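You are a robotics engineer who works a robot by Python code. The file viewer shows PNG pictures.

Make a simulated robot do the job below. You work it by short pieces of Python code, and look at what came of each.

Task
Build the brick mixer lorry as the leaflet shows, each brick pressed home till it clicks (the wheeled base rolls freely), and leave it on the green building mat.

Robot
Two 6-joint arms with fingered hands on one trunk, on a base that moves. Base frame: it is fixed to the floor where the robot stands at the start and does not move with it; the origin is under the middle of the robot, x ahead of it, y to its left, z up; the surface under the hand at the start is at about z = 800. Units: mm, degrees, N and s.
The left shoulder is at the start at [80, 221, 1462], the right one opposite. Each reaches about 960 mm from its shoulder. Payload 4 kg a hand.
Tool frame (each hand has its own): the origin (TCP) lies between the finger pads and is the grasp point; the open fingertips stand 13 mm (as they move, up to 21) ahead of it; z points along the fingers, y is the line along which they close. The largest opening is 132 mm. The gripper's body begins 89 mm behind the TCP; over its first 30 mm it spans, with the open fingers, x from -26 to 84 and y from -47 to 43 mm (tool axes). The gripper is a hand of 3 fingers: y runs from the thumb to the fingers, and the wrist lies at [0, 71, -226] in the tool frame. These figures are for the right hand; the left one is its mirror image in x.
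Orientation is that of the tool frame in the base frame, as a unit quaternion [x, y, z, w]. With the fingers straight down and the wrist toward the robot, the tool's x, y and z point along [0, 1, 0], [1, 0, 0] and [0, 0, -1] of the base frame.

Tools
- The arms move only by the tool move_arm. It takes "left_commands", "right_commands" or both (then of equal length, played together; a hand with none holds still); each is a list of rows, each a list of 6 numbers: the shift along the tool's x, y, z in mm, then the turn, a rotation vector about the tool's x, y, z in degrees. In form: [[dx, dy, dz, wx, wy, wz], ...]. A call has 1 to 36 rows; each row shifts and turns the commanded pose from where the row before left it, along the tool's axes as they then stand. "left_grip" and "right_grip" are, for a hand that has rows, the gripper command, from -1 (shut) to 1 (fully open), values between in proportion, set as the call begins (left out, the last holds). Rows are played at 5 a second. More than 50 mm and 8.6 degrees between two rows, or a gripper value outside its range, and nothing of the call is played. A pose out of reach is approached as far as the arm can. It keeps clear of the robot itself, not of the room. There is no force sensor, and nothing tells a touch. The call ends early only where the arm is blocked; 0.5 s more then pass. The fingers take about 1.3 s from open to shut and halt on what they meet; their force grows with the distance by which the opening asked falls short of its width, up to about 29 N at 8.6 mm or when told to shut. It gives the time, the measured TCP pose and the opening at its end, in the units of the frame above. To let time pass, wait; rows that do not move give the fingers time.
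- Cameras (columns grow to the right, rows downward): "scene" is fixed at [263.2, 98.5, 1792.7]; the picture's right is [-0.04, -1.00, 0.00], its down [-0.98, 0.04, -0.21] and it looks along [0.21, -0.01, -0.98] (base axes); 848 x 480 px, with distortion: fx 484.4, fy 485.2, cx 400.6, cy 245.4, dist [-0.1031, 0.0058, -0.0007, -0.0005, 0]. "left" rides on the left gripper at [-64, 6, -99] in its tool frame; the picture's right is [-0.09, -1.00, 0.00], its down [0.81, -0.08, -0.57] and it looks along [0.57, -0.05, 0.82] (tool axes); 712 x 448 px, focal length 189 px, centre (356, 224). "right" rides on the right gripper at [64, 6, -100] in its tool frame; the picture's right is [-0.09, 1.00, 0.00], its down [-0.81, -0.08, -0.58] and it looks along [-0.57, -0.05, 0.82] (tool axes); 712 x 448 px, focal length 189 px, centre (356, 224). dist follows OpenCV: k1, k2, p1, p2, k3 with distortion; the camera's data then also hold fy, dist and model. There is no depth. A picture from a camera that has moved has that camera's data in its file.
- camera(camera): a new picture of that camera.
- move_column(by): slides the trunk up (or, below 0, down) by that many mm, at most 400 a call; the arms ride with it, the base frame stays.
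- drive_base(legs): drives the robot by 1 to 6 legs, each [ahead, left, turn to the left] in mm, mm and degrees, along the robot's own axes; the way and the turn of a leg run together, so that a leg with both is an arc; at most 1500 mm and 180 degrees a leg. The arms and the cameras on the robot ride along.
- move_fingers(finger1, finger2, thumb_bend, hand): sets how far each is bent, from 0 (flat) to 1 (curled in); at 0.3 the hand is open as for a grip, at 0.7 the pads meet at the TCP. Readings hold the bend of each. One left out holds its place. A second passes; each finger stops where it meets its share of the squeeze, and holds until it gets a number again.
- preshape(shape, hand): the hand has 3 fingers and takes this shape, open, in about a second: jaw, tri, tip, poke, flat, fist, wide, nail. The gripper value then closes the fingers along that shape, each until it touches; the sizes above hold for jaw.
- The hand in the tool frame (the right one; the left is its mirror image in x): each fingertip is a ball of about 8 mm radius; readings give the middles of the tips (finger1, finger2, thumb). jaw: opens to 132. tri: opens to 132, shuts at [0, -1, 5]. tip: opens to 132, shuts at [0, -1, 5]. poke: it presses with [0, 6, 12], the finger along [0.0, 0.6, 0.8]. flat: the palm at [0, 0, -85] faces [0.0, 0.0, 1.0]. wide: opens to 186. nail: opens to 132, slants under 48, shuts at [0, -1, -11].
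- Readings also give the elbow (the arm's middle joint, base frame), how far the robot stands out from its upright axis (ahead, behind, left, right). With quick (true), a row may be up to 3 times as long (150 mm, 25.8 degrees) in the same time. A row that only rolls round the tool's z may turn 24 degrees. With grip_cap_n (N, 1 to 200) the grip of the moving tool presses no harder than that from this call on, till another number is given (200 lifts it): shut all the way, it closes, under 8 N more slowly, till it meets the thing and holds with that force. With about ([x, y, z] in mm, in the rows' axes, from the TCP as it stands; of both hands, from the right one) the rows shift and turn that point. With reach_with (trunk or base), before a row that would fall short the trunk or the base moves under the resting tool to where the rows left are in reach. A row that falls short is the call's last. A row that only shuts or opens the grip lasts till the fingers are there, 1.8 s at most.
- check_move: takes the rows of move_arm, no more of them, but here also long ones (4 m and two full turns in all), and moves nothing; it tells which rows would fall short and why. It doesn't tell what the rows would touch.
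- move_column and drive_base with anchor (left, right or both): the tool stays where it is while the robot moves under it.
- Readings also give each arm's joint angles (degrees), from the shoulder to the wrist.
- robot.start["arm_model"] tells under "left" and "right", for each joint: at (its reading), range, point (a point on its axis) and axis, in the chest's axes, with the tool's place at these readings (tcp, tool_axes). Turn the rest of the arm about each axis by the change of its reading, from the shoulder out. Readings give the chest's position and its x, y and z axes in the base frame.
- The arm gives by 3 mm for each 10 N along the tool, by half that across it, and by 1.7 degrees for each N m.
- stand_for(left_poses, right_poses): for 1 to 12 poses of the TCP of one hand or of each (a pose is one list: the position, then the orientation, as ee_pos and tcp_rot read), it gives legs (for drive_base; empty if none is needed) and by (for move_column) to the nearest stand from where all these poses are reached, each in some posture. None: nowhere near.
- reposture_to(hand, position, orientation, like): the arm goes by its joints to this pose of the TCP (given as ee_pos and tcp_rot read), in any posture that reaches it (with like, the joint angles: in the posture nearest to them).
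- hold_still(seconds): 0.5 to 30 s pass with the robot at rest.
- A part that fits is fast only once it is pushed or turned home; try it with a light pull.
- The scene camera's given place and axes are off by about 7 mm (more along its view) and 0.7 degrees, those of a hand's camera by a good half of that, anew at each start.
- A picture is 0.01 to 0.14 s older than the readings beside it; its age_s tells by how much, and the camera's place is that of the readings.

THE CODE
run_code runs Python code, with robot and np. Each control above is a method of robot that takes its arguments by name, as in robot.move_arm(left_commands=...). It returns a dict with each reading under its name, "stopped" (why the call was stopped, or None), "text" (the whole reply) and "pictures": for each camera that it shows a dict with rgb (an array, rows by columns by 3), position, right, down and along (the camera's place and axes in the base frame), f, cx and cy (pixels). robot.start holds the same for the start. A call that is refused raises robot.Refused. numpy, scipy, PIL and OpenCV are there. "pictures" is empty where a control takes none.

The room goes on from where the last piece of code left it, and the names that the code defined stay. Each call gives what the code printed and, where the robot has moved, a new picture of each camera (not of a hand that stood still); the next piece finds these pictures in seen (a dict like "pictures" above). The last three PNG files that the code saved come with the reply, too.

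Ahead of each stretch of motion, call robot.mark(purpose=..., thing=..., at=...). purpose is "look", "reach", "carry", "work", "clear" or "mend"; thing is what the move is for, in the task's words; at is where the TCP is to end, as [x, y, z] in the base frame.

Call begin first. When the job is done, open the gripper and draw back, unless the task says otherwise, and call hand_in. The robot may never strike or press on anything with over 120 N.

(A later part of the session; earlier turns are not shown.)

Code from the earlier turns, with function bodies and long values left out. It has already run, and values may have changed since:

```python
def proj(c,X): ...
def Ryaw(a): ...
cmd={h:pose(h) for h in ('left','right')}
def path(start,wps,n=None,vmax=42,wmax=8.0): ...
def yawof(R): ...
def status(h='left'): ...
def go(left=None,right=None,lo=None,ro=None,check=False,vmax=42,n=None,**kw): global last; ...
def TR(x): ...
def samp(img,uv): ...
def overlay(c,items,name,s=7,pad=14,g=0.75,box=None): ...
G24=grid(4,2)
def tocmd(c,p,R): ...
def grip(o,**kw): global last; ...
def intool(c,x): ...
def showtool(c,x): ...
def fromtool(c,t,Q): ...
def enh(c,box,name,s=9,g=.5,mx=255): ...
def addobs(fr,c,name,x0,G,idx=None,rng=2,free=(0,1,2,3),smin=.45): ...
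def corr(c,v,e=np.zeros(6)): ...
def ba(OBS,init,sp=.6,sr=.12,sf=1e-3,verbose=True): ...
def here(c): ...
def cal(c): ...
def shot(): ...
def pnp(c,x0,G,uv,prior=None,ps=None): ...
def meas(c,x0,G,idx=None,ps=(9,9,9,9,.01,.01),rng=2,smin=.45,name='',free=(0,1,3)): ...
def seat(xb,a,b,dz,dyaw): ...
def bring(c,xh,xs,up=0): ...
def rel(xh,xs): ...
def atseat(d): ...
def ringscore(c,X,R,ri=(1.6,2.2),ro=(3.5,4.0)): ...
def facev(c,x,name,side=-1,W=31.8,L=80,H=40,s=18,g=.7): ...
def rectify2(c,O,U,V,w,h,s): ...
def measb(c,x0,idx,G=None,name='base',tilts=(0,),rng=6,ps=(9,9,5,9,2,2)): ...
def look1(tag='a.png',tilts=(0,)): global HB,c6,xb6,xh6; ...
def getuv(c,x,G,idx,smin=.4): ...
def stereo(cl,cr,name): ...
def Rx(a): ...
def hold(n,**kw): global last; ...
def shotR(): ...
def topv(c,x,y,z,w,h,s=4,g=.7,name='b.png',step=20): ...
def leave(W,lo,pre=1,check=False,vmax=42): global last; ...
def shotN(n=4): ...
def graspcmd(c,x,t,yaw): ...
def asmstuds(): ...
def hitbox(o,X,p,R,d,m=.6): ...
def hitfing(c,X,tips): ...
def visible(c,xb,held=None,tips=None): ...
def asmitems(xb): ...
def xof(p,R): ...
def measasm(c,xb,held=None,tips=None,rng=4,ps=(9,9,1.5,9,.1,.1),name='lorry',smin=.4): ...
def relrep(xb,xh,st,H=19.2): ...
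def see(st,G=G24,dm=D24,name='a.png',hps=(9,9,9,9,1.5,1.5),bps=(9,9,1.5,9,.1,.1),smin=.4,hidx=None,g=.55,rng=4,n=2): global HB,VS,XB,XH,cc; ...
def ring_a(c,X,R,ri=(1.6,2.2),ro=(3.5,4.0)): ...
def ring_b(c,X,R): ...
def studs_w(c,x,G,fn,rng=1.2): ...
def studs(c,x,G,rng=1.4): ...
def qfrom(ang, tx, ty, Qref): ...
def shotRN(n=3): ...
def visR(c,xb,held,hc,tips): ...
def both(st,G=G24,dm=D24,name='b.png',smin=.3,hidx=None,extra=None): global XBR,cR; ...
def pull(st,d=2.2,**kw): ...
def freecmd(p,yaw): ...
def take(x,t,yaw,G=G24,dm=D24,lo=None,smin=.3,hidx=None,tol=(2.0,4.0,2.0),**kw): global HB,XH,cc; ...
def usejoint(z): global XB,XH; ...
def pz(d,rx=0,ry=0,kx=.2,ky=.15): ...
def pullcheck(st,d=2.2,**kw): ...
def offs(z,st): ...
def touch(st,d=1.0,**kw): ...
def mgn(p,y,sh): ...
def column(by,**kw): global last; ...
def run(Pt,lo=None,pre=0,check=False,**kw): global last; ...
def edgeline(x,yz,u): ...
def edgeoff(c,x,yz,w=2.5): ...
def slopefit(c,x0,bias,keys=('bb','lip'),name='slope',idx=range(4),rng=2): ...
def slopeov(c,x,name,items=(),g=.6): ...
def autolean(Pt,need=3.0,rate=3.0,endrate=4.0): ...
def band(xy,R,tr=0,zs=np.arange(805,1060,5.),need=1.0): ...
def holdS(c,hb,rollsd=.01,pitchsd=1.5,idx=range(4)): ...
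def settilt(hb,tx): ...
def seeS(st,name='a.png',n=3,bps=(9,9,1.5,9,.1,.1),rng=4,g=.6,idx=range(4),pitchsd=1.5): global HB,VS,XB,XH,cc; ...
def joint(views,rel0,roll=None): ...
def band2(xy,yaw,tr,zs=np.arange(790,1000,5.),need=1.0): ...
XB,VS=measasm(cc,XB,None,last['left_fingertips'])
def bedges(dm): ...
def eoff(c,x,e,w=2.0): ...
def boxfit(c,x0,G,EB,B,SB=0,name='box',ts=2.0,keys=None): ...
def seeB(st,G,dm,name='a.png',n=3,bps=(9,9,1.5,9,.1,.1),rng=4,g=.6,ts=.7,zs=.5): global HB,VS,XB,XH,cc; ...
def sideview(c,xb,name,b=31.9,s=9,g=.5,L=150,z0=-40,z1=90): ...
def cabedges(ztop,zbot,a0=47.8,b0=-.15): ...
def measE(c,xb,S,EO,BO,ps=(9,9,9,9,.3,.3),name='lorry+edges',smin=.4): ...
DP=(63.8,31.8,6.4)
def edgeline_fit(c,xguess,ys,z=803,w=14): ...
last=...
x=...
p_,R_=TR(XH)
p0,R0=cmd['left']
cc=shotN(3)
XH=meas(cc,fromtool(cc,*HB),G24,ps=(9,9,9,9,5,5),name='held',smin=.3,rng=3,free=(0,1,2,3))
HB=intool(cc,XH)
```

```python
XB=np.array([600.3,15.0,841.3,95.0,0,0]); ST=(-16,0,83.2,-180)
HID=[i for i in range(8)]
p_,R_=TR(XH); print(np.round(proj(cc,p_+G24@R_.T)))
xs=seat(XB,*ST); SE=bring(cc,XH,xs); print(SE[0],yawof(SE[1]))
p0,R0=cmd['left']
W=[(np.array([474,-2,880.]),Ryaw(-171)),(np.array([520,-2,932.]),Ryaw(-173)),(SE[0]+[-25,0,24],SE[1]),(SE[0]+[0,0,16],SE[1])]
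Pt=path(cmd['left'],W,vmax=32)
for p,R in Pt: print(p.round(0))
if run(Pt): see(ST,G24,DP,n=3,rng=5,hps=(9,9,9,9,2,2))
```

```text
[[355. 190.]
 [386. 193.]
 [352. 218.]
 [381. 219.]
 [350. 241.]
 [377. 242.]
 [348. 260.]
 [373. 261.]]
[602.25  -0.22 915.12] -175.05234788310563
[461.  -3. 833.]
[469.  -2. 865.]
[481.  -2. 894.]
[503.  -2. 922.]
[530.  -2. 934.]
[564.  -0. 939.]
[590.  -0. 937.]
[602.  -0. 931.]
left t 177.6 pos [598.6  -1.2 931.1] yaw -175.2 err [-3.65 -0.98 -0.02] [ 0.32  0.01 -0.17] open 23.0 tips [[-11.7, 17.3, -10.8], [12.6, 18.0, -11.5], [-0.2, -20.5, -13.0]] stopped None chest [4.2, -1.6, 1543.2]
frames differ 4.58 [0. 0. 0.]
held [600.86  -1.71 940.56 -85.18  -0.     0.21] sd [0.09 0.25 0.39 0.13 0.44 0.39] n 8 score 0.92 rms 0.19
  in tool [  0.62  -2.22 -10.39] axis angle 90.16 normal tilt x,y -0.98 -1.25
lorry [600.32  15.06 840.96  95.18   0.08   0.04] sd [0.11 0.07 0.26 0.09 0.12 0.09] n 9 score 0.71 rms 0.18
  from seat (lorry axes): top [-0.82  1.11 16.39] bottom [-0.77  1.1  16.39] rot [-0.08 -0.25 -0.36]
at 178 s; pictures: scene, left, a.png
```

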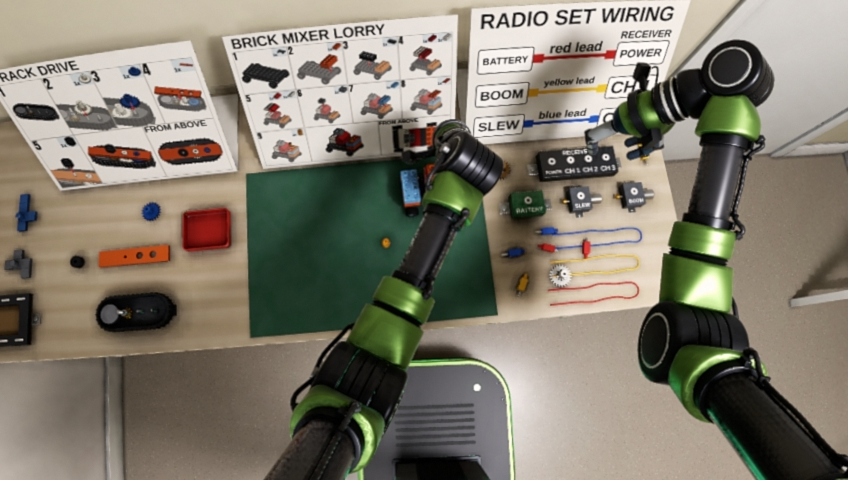

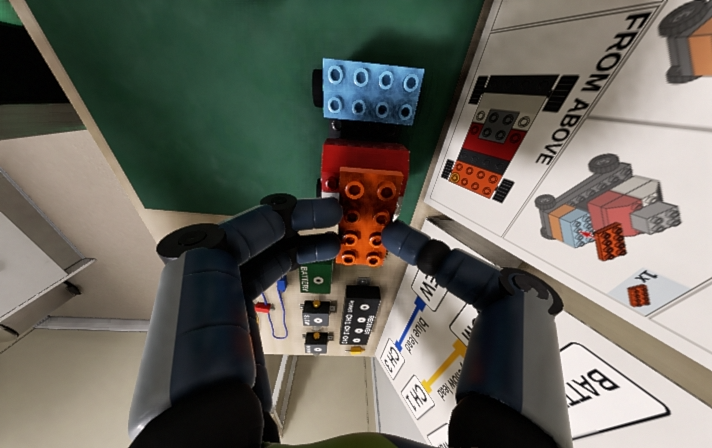

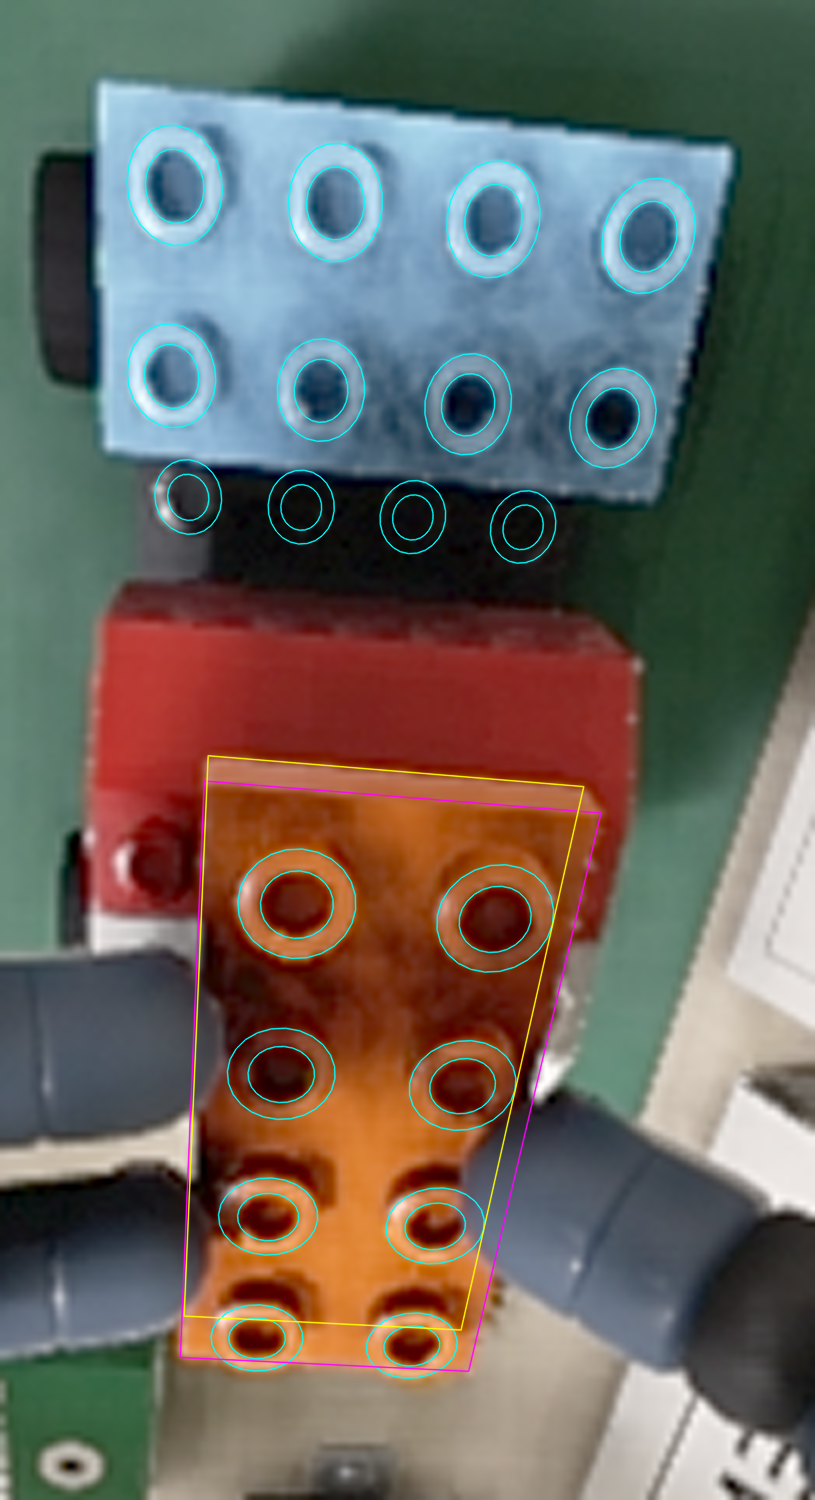

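```python
HID=[0,1,2,3,4,6,7]
XH=meas(cc,XH,G24,HID,ps=(9,9,9,9,3,3),name='held',smin=.3,rng=1,free=(0,1,2,3)); showtool(cc,XH); HB=intool(cc,XH); relrep(XB,XH,ST,6.4)
xs=seat(XB,*ST); SE=bring(cc,XH,xs)
go([(SE[0]+[0,0,7],SE[1]),(SE[0]+[0,0,3.6],SE[1])],vmax=4.5)
see(ST,G24,DP,n=3,rng=3,hps=(9,9,9,9,2,2),hidx=HID)
```

```text
held [600.87  -1.66 940.61 -85.14  -0.08   0.28] sd [0.09 0.24 0.39 0.13 0.47 0.39] n 7 score 0.94 rms 0.18
  in tool [  0.57  -2.24 -10.44] axis angle 90.20 normal tilt x,y -0.91 -1.33
  from seat (lorry axes): top [-0.77  1.1  16.44] bottom [-0.71  1.1  16.44] rot [ 0.   -0.32 -0.32]
left t 178.6 pos [600.1   1.2 919.1] yaw -175.2 err [-3.06  0.69  0.83] [ 0.59  0.12 -0.5 ] open 23.0 tips [[-11.7, 17.3, -10.8], [12.6, 18.0, -11.5], [-0.2, -20.5, -13.0]] stopped None chest [3.9, -1.6, 1543.2]
frames differ 1.41 [0. 0. 0.]
held [602.44  -0.94 928.46 -85.11   0.03   0.37] sd [0.09 0.24 0.38 0.13 0.46 0.38] n 7 score 0.94 rms 0.18
  in tool [  0.51  -2.22 -10.54] axis angle 90.22 normal tilt x,y -0.79 -1.27
lorry [600.78  15.39 840.27  95.22  -0.    -0.  ] sd [0.1  0.07 0.25 0.09 0.1  0.1 ] n 8 score 0.94 rms 0.12
  from seat (lorry axes): top [-0.41 -0.17  4.98] bottom [-0.34 -0.18  4.98] rot [-0.03 -0.37 -0.33]
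at 179 s; pictures: scene, left, a.png
```

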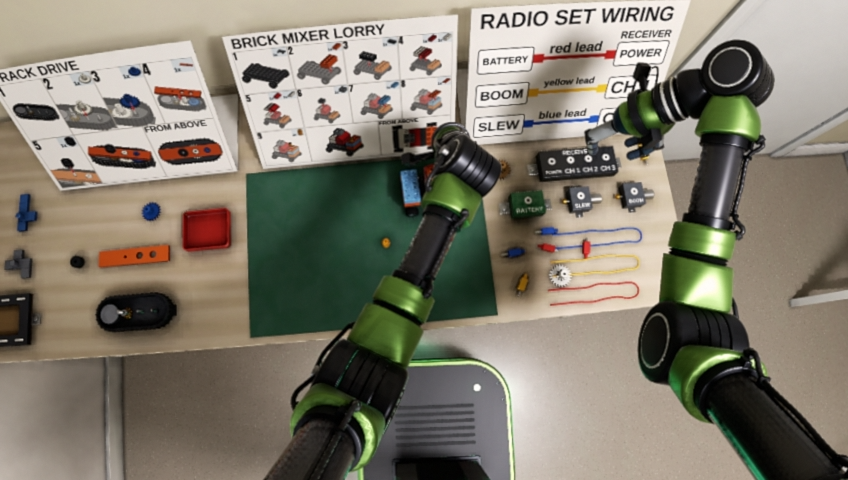

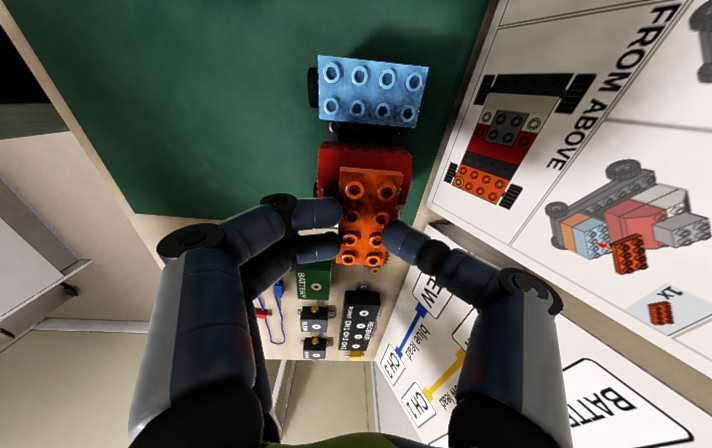

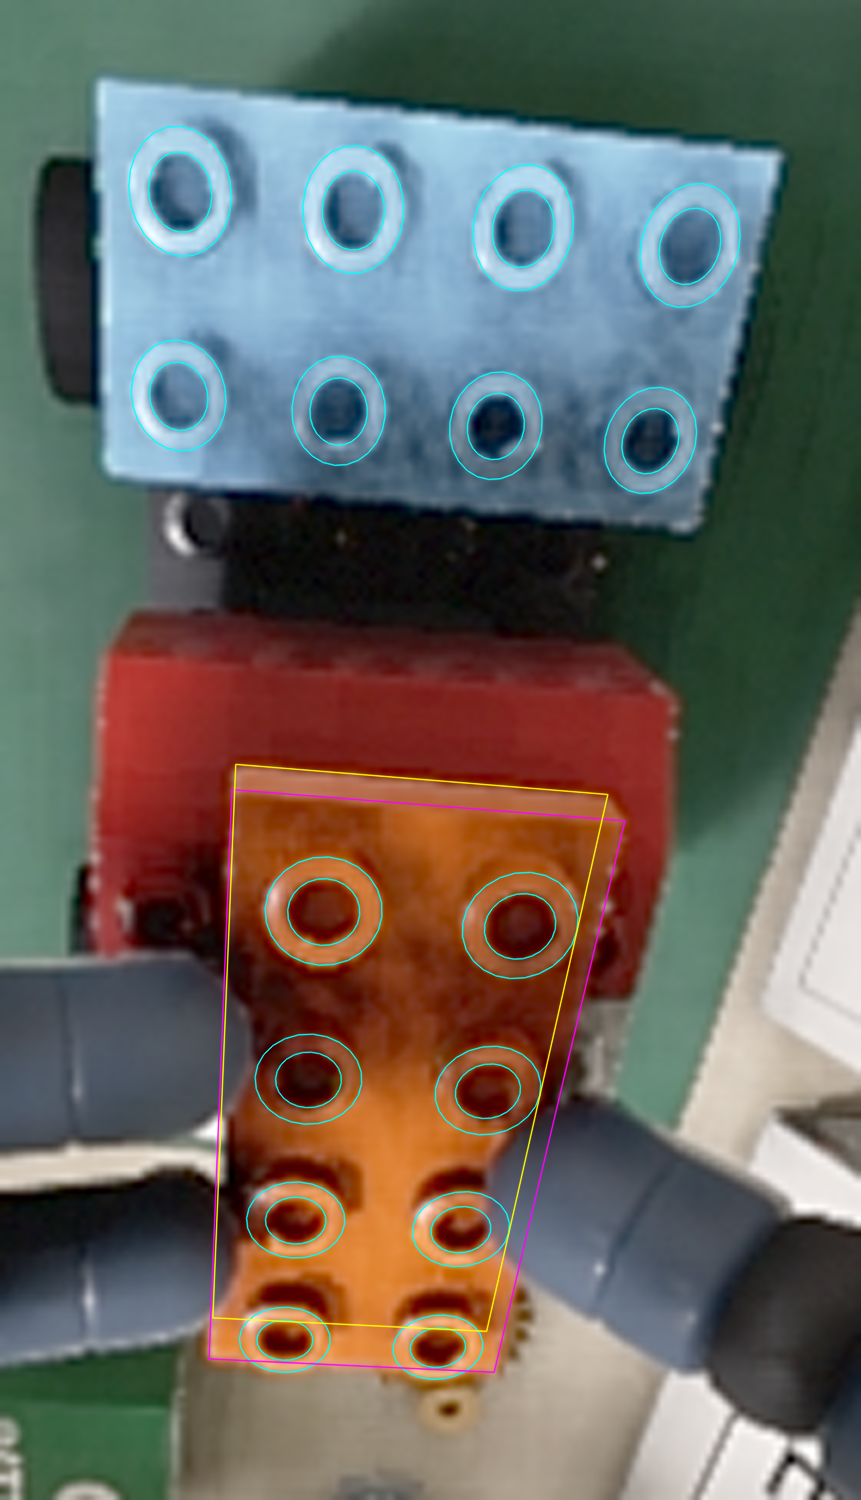

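```python
pb,Rb=TR(XB[:4])
go([(cmd['left'][0]+Rb@np.array([0.3,0.1,-1.9]),cmd['left'][1])],n=2)
grip(44)
see(ST,G24,DP,n=3,rng=3,hps=(9,9,9,9,5,5))
```

```text
left t 179.4 pos [599.7   0.4 916. ] yaw -175.2 err [-3.34 -0.4  -0.37] [ 0.59  0.12 -0.5 ] open 23.0 tips [[-12.6, 17.2, -11.1], [12.6, 18.0, -11.5], [-0.2, -20.5, -13.0]] stopped None chest [3.8, -1.1, 1543.3]
left t 180.6 pos [600.5   0.8 916.7] yaw -175.2 err [-2.54  0.    0.33] [ 0.59  0.12 -0.5 ] open 44.1 tips [[-12.2, 29.9, -11.2], [12.4, 29.1, -11.2], [0.0, -31.1, -12.9]] stopped None chest [4.0, -1.1, 1543.3]
frames differ 6.81 [0. 0. 0.]
held [602.66  -1.23 927.89 -85.1   -0.32   0.2 ] sd [0.07 0.19 0.29 0.11 0.4  0.31] n 8 score 0.97 rms 0.07
  in tool [  0.46  -2.19 -11.31] axis angle 90.27 normal tilt x,y -1.02 -1.69
lorry [600.81  15.08 841.69  95.09  -0.04   0.01] sd [0.1  0.07 0.17 0.07 0.1  0.1 ] n 9 score 0.92 rms 0.10
  from seat (lorry axes): top [-0.43 -0.46  2.99] bottom [-0.39 -0.39  2.99] rot [ 0.36 -0.21 -0.19]
at 181 s; pictures: scene, left, a.png
```

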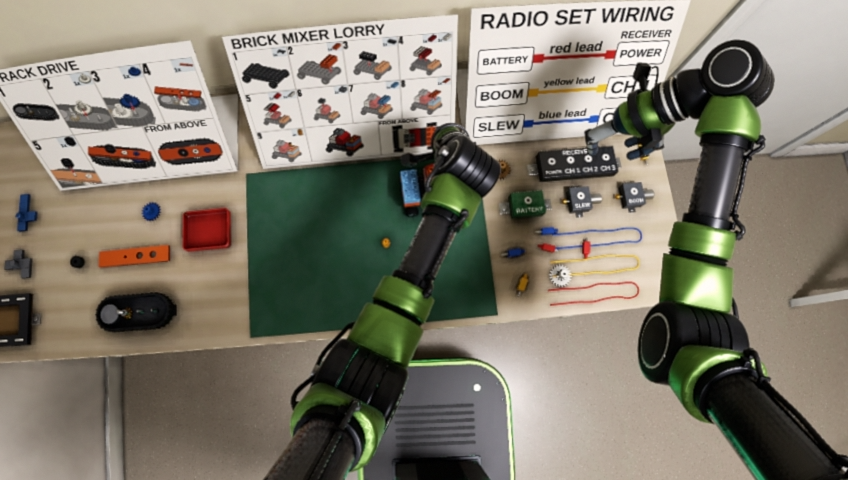

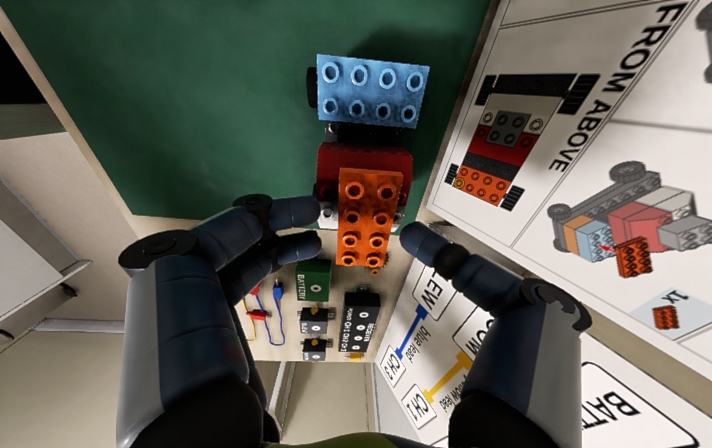

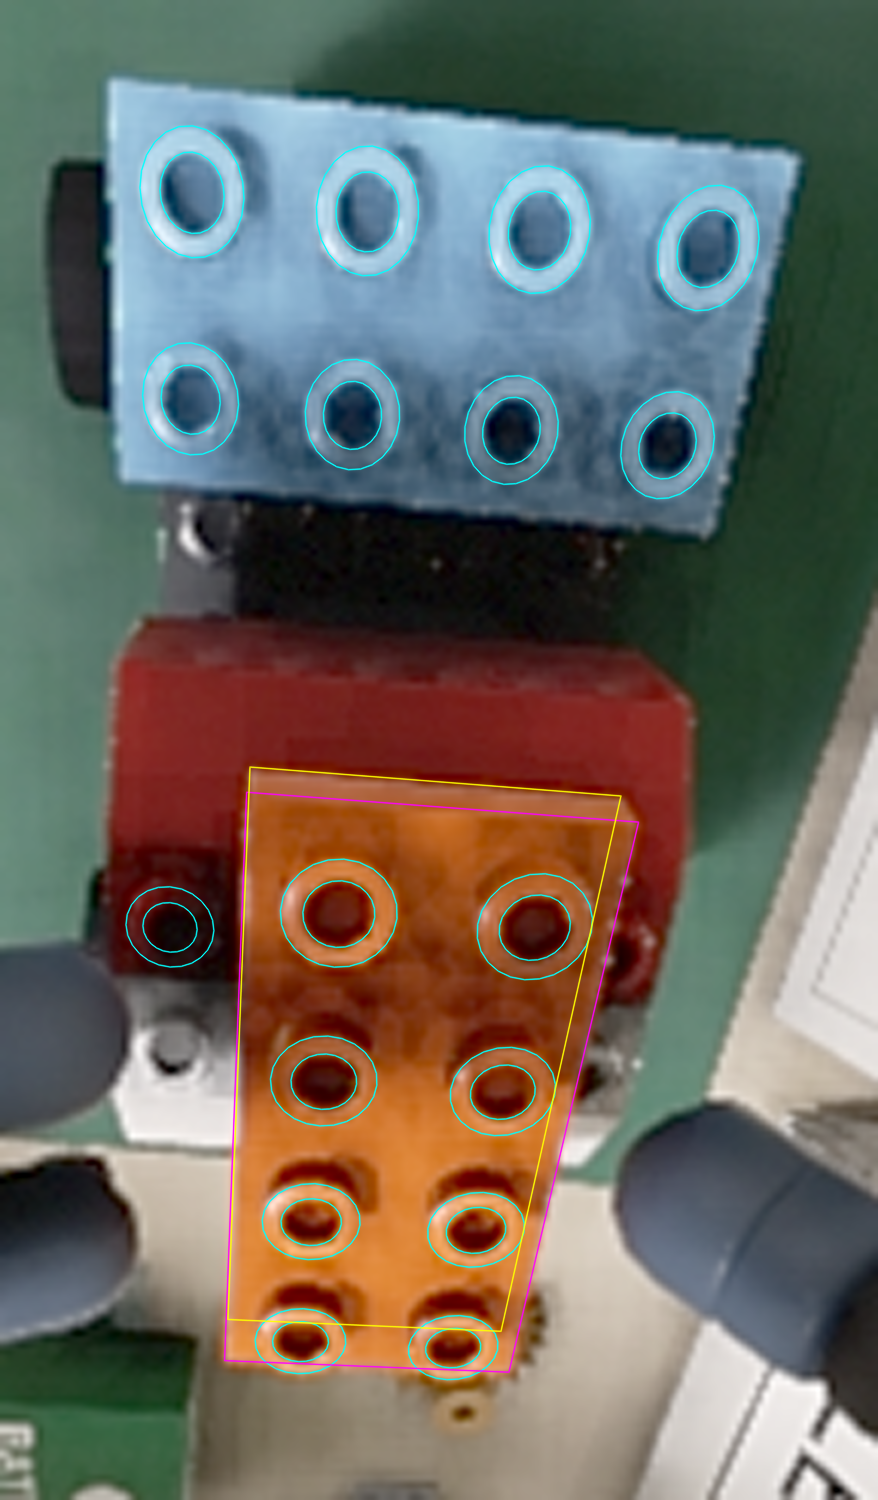

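```python
xpl=XH.copy(); xpl[4:]=0
robot.mark(purpose='reach',thing='orange plate',at=[602,-1,925])
p0,R0=cmd['left']
Rg=Ryaw(xpl[3]); g_=tocmd(cc,xpl[:3]-Rg@np.array([-1.8,0.8,-3.7]),Rg)
W=[(p0+[0,0,20],R0),(p0+[0,0,30],Ryaw(-140)),(g_[0]+[0,0,27],Rg)]
Pt=path(cmd['left'],W)
if run(Pt):
    last=robot.preshape(shape='jaw',hand='left'); status()
    column(-20)
    cc=shotN(3); x1=meas(cc,xpl,G24,ps=(9,9,1.5,9,.1,.1),name='plate',rng=5,smin=.3); showtool(cc,x1)
    overlay(cc,[(x1,G24,DP)],'a.png',s=8,pad=50)
```

```text
left t 184.1 pos [604.1   0.7 950. ] yaw -85.5 err [-2.63 -0.51 -1.02] [ 0.23 -0.1  -0.43] open 43.6 tips [[-12.2, 29.9, -11.2], [12.4, 29.1, -11.2], [0.3, -31.0, -11.8]] stopped None chest [5.2, -2.1, 1542.4]
left t 185.0 pos [604.1   0.6 950. ] yaw -85.5 err [-2.63 -0.61 -1.02] [ 0.23 -0.1  -0.43] open 128.1 tips [[-12.0, 70.4, 5.4], [12.3, 71.6, 5.7], [-0.1, -73.6, 4.0]] stopped None chest [5.3, -2.1, 1542.4]
left t 185.9 pos [603.7   0.5 932.3] yaw -85.5 err [-3.03 -0.71  1.28] [ 0.23 -0.1  -0.43] open 131.6 tips [[-11.4, 74.4, 5.4], [12.4, 73.3, 4.8], [0.3, -75.4, 4.2]] stopped None chest [4.9, -1.4, 1524.4]
[-776.0, 64.0]
frames differ 2.52 [0. 0. 0.]
plate [601.77  -0.39 926.82 -85.03   0.01   0.02] sd [0.11 0.04 0.18 0.12 0.1  0.1 ] n 8 score 0.80 rms 0.06
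  in tool [-2.67  0.46  3.57] axis angle 0.52 normal tilt x,y 0.22 -0.36
at 186 s; pictures: scene, right, left, a.png
```

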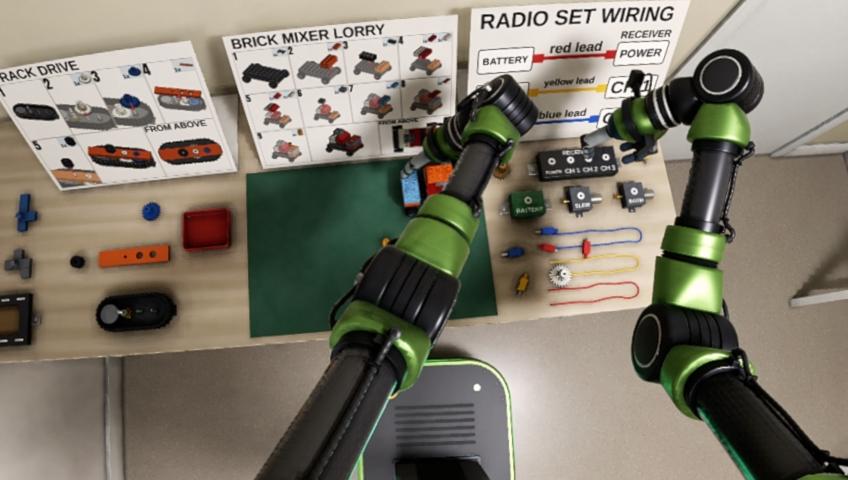

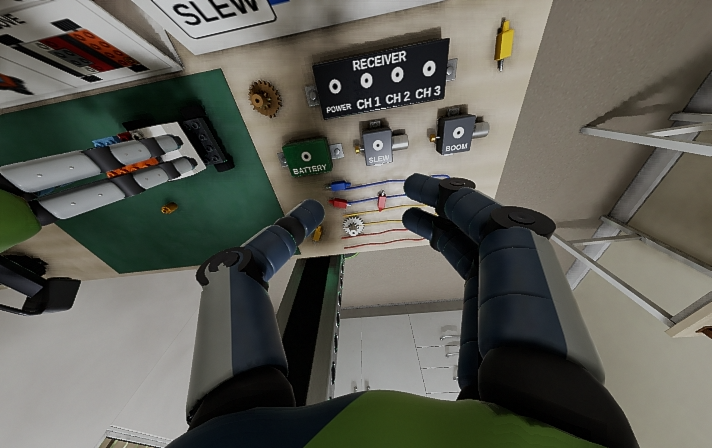

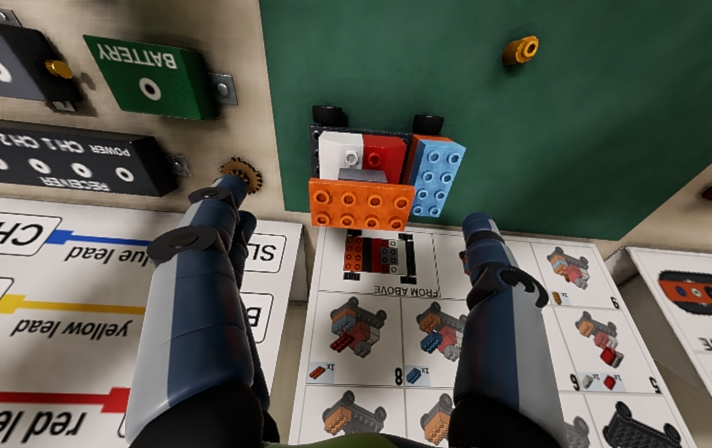

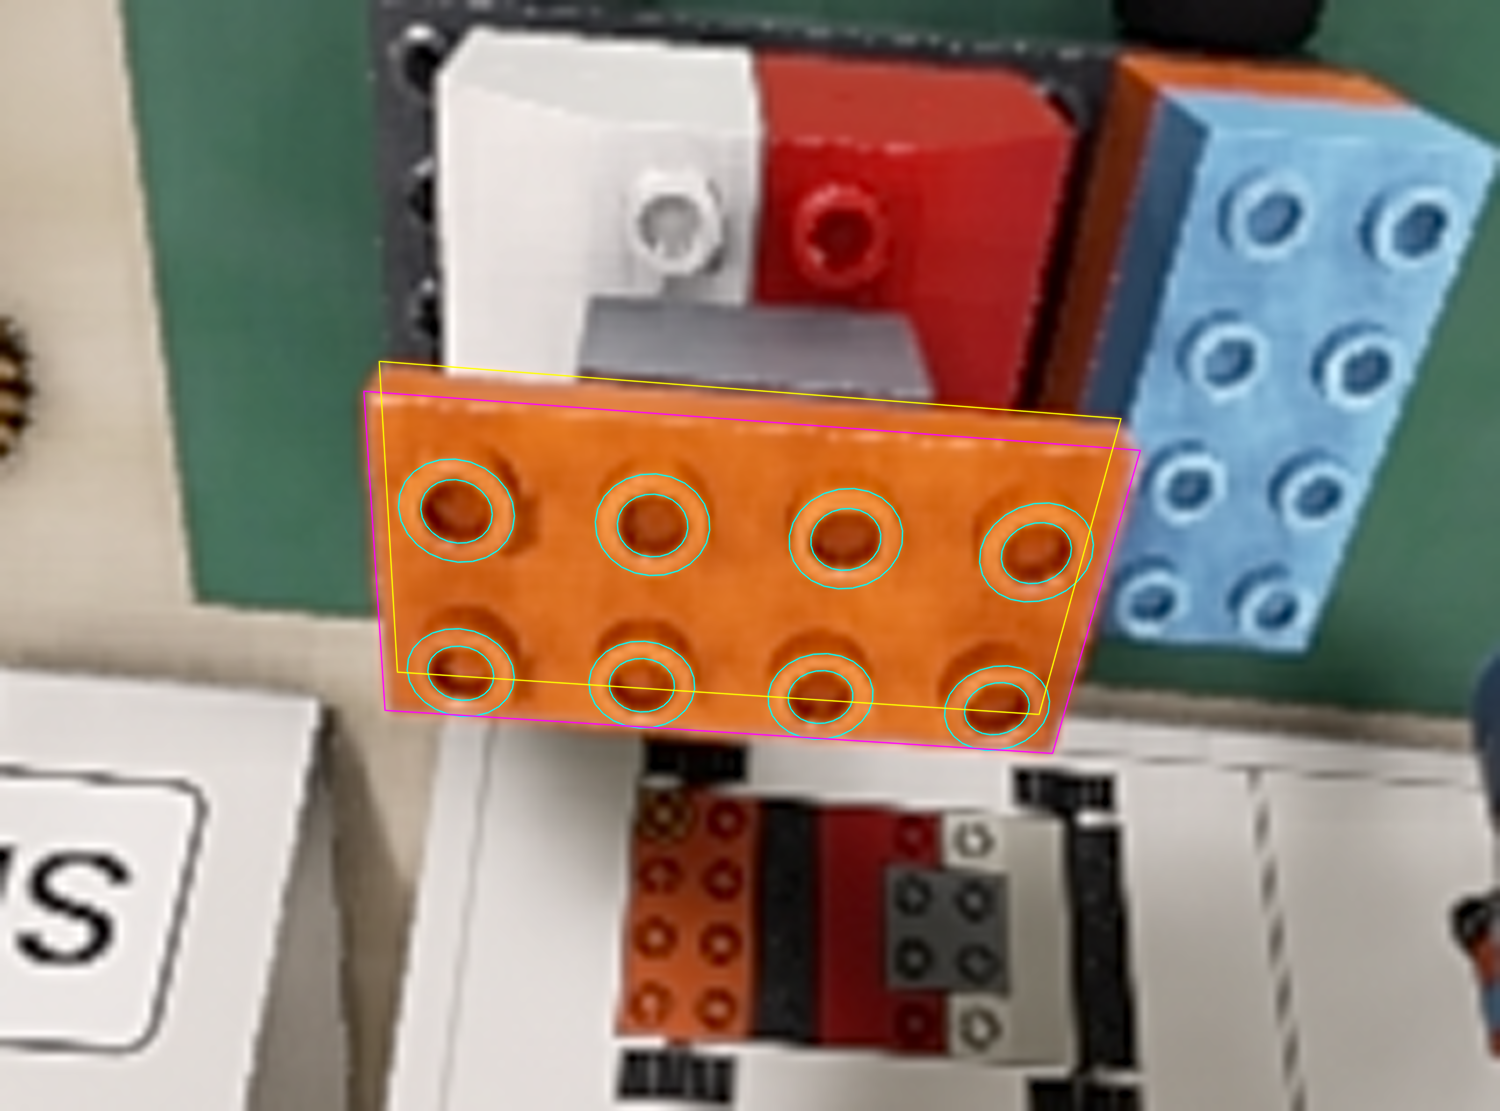

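```python
Rg=Ryaw(x1[3]); g_=tocmd(cc,x1[:3]-Rg@np.array([-1.8,0.6,-3.9]),Rg)
go([g_],lo=76,n=3)
cc=shotN(3); x1=meas(cc,x1,G24,ps=(9,9,1.5,9,.1,.1),name='plate',rng=3,smin=.3); showtool(cc,x1)
e=intool(cc,x1)[0]-np.array([-1.8,0.6,-3.6])
if (np.abs(e)<[1.2,1.5,0.8]).all():
    grip(0,grip_cap_n=200)
    cc=shotN(3); XH=meas(cc,x1,G24,ps=(9,9,5,9,3,3),name='gripped',smin=.3,rng=3); showtool(cc,XH); HB=intool(cc,XH)
    overlay(cc,[(XH,G24,DP)],'a.png',s=8,pad=40)
else: print('off',e)
```

```text
left t 187.0 pos [602.8   0.6 922.8] yaw -85.0 err [-3.06 -0.72 -0.73] [ 0.28 -0.09 -0.38] open 83.0 tips [[-12.7, 47.4, 5.6], [12.0, 46.7, 4.9], [-0.1, -50.5, 5.1]] stopped None chest [5.2, -2.0, 1524.1]
frames differ 3.1 [-0.1  0.   0. ]
plate [603.6   -0.88 927.01 -85.13   0.02   0.05] sd [0.11 0.04 0.16 0.12 0.1  0.1 ] n 8 score 0.83 rms 0.06
  in tool [-1.38  0.98 -4.26] axis angle -0.02 normal tilt x,y 0.12 0.15
left t 188.7 pos [602.8   0.5 922.7] yaw -85.0 err [-3.06 -0.82 -0.83] [ 0.28 -0.09 -0.38] open 57.5 tips [[-12.8, 37.0, 5.5], [11.8, 37.7, 5.2], [0.3, -37.7, 2.7]] stopped None chest [5.2, -2.0, 1524.1]
frames differ 1.44 [0. 0. 0.]
gripped [603.62  -0.99 928.   -85.23   0.13   1.01] sd [0.11 0.04 0.17 0.2  0.41 0.33] n 8 score 0.81 rms 0.04
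  in tool [-1.27  1.09 -5.25] axis angle -0.10 normal tilt x,y 0.01 1.11
at 189 s; pictures: scene, left, a.png
```

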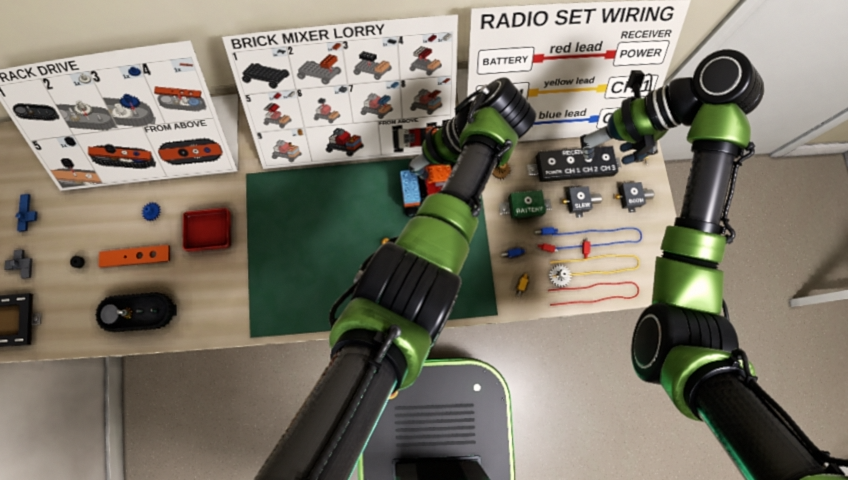

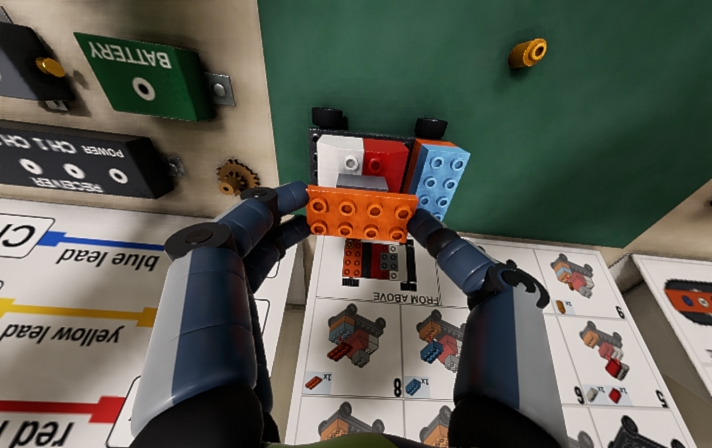

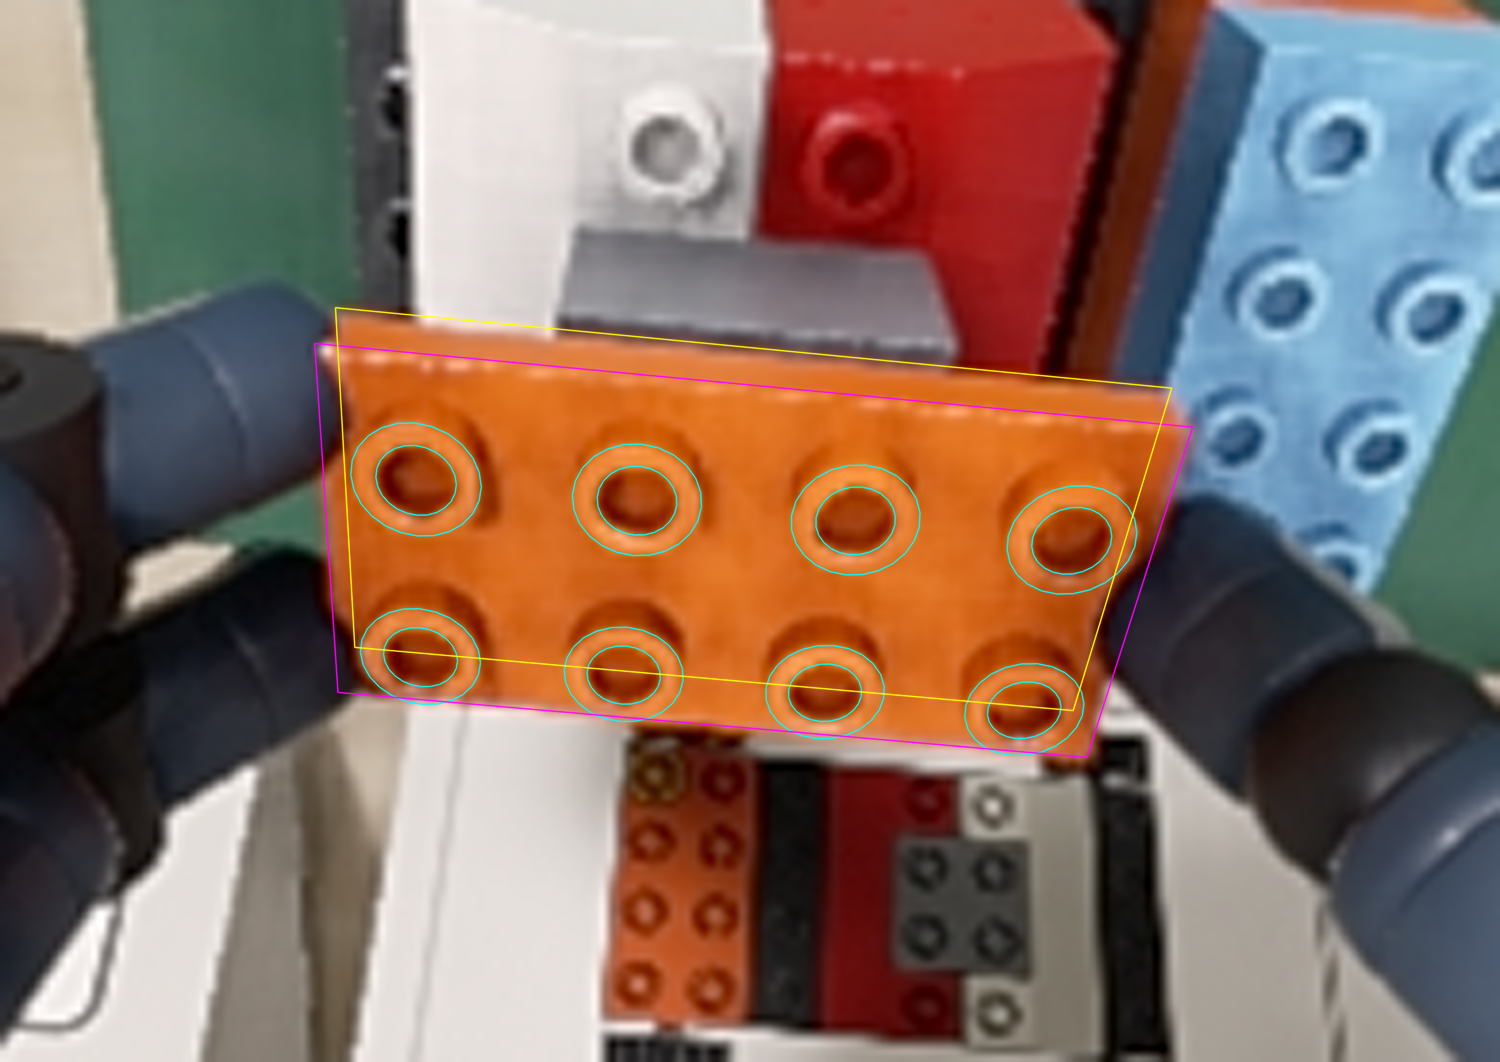

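```python
ST=(47.75,-0.1,44.8,90); XB=np.array([600.6,15.0,841.3,95.05,0,0])
xs=seat(XB,*ST); SE=bring(cc,XH,xs); print(SE[0],yawof(SE[1]))
p0,R0=cmd['left']
W=[(p0+[0,0,14],R0),(np.array([603,30,941.]),Ryaw(-125)),(SE[0]+[0,0,38],SE[1])]
Pt=path(cmd['left'],W)
for p,R in Pt: print(p.round(0),round(yawof(R)),(p+R@[12,38,5]).round(0))
robot.mark(purpose='carry',thing='orange plate',at=[596,62,881])
if run(Pt): see(ST,G24,DP,n=4,rng=5)
```

```text
[598.66  62.53 881.61] -174.2959017311266
[606.   1. 938.] -86 [621. -36. 933.]
[606.   4. 939.] -94 [615. -35. 934.]
[605.  10. 940.] -102 [609. -30. 935.]
[604.  17. 941.] -110 [603. -23. 936.]
[604.  24. 941.] -117 [597. -15. 936.]
[603.  30. 941.] -125 [591.  -8. 936.]
[602.  36. 940.] -133 [585.  -0. 935.]
[602.  41. 938.] -141 [580.   8. 933.]
[601.  46. 935.] -149 [575.  16. 930.]
[600.  51. 931.] -157 [570.  25. 926.]
[600.  56. 926.] -165 [566.  35. 922.]
[599.  61. 922.] -171 [563.  43. 918.]
[599.  63. 920.] -174 [562.  47. 915.]
left t 191.8 pos [595.7  62.2 920.8] yaw -174.7 err [-2.96 -0.33  1.19] [ 0.26 -0.18 -0.44] open 57.2 tips [[-12.8, 37.0, 5.5], [11.8, 37.7, 5.2], [0.3, -37.7, 2.7]] stopped None chest [5.3, 0.2, 1525.2]
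frames differ 7.39 [0. 0. 0.]
held [ 594.39   62.49  925.18 -174.9    -0.48   -0.18] sd [0.04 0.12 0.18 0.2  0.43 0.33] n 8 score 0.96 rms 0.09
  in tool [-1.02  1.2  -5.06] axis angle -0.12 normal tilt x,y 0.03 1.03
lorry [599.66  15.91 840.83  95.28   0.03   0.  ] sd [0.11 0.15 0.12 0.08 0.09 0.09] n 11 score 0.95 rms 0.15
  from seat (lorry axes): top [-0.88  1.1  39.56] bottom [-0.79  1.13 39.56] rot [ 0.15 -0.48 -0.18]
at 192 s; pictures: scene, left, a.png
```

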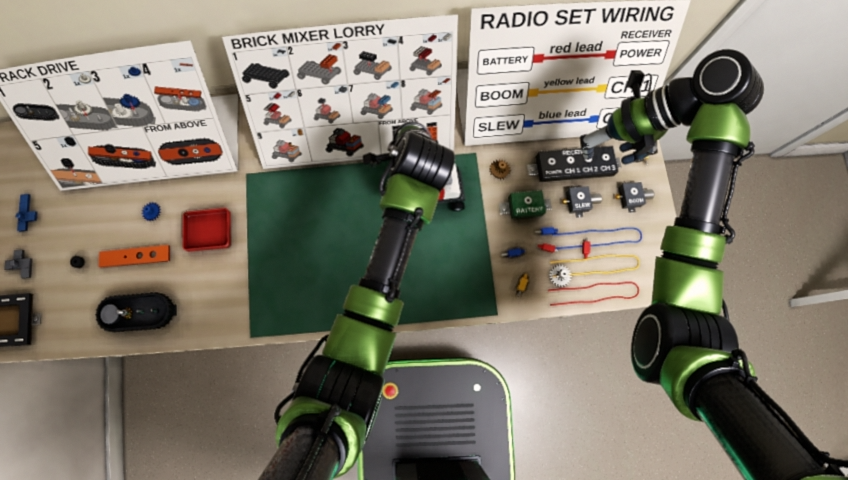

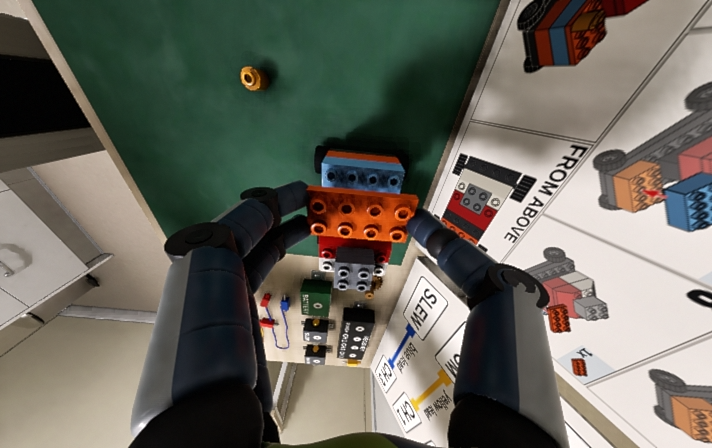

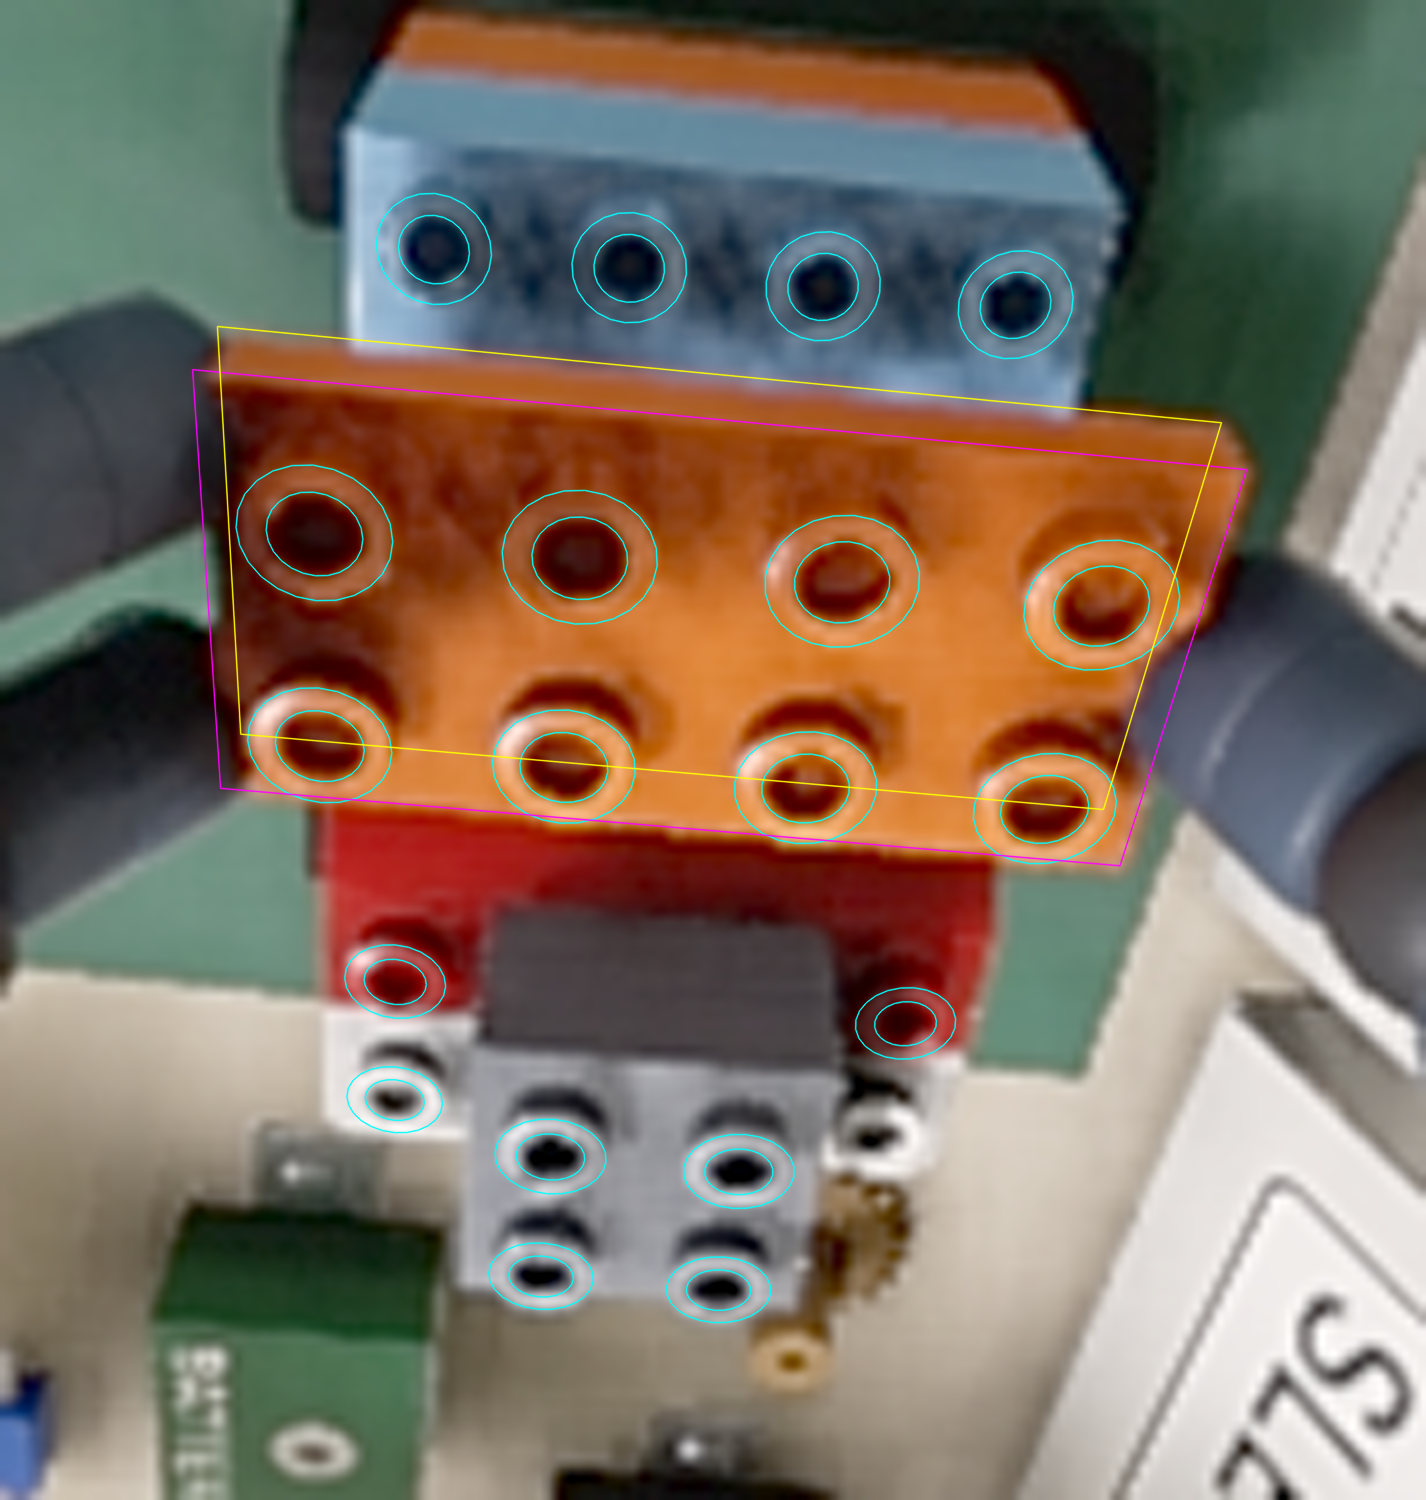

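```python
E_b=cabedges(33.9,14.7); EO={'seam':E_b['fb'],'fb':cabedges(14.7,-4.5)['fb'],'vL':E_b['vL'],'vR':E_b['vR'],'oL':cabedges(14.7,-4.5)['vL'],'oR':cabedges(14.7,-4.5)['vR']}
BO={k:eoff(cc,XB,e)[2] for k,e in EO.items()}; print(BO)
xh=XH.copy(); xh[4]=-0.4; xh[5]=-0.1
xs=seat(XB,*ST); SE=bring(cc,xh,xs); pb,Rb=TR(XB[:4]); SE=(SE[0]+Rb@np.array([-0.3,-0.4,0]),SE[1])
go([(SE[0]+[0,0,22],SE[1]),(SE[0]+[0,0,6.3],SE[1])],vmax=10)
see(ST,G24,DP,n=4)
XB=measE(cc,XB,VS,EO,BO); relrep(XB,XH,ST,6.4)
z=both(ST,G24,DP); print(offs(z,ST))
```

```text
{'seam': np.float64(0.3564498967116348), 'fb': np.float64(0.3788559174631788), 'vL': np.float64(0.2418004575799108), 'vR': np.float64(-0.35854360041528305), 'oL': np.float64(0.20544058949420274), 'oR': np.float64(-0.4176209047151298)}
left t 193.2 pos [598.   63.3 886.5] yaw -174.6 err [-2.08  0.09  0.14] [ 0.25  0.02 -0.53] open 57.2 tips [[-12.8, 37.0, 5.5], [11.8, 37.7, 5.2], [0.3, -37.7, 2.7]] stopped None chest [5.4, 0.1, 1525.2]
frames differ 3.69 [0. 0. 0.]
held [ 597.62   64.11  891.25 -174.69   -0.08   -0.36] sd [0.04 0.12 0.17 0.2  0.42 0.33] n 8 score 0.96 rms 0.07
  in tool [-1.02  1.18 -5.08] axis angle -0.11 normal tilt x,y 0.06 1.02
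lorry [601.47  16.83 840.55  95.34   0.02   0.01] sd [0.13 0.39 0.21 0.24 0.09 0.09] n 7 score 0.95 rms 0.13
  from seat (lorry axes): top [-0.33 -0.45  5.92] bottom [-0.31 -0.39  5.92] rot [ 0.34 -0.1  -0.03]
lorry+edges [601.38  16.96 840.59  95.45   0.06  -0.04] sd [0.15 0.09 0.07 0.15 0.15 0.16] edge res [ 0.02  0.01  0.01 -0.03 -0.05  0.04]
  from seat (lorry axes): top [-0.42 -0.59  5.83] bottom [-0.41 -0.53  5.83] rot [ 0.3  -0.05 -0.14]
R lorry [601.3    8.42 840.13  95.57   0.7   -0.9 ] sd [0.32 0.42 0.61 0.29 0.19 0.31] n 13 score 0.77 rms 0.15
rel [47.12 -0.69 50.42 89.94 -0.14 -0.1 ] sd [0.24 0.23 0.26 0.2  0.4  0.18] rms 0.1439517637388653
[-0.63 -0.59  5.62]
at 193 s; pictures: scene, left, a.png, b.png
```

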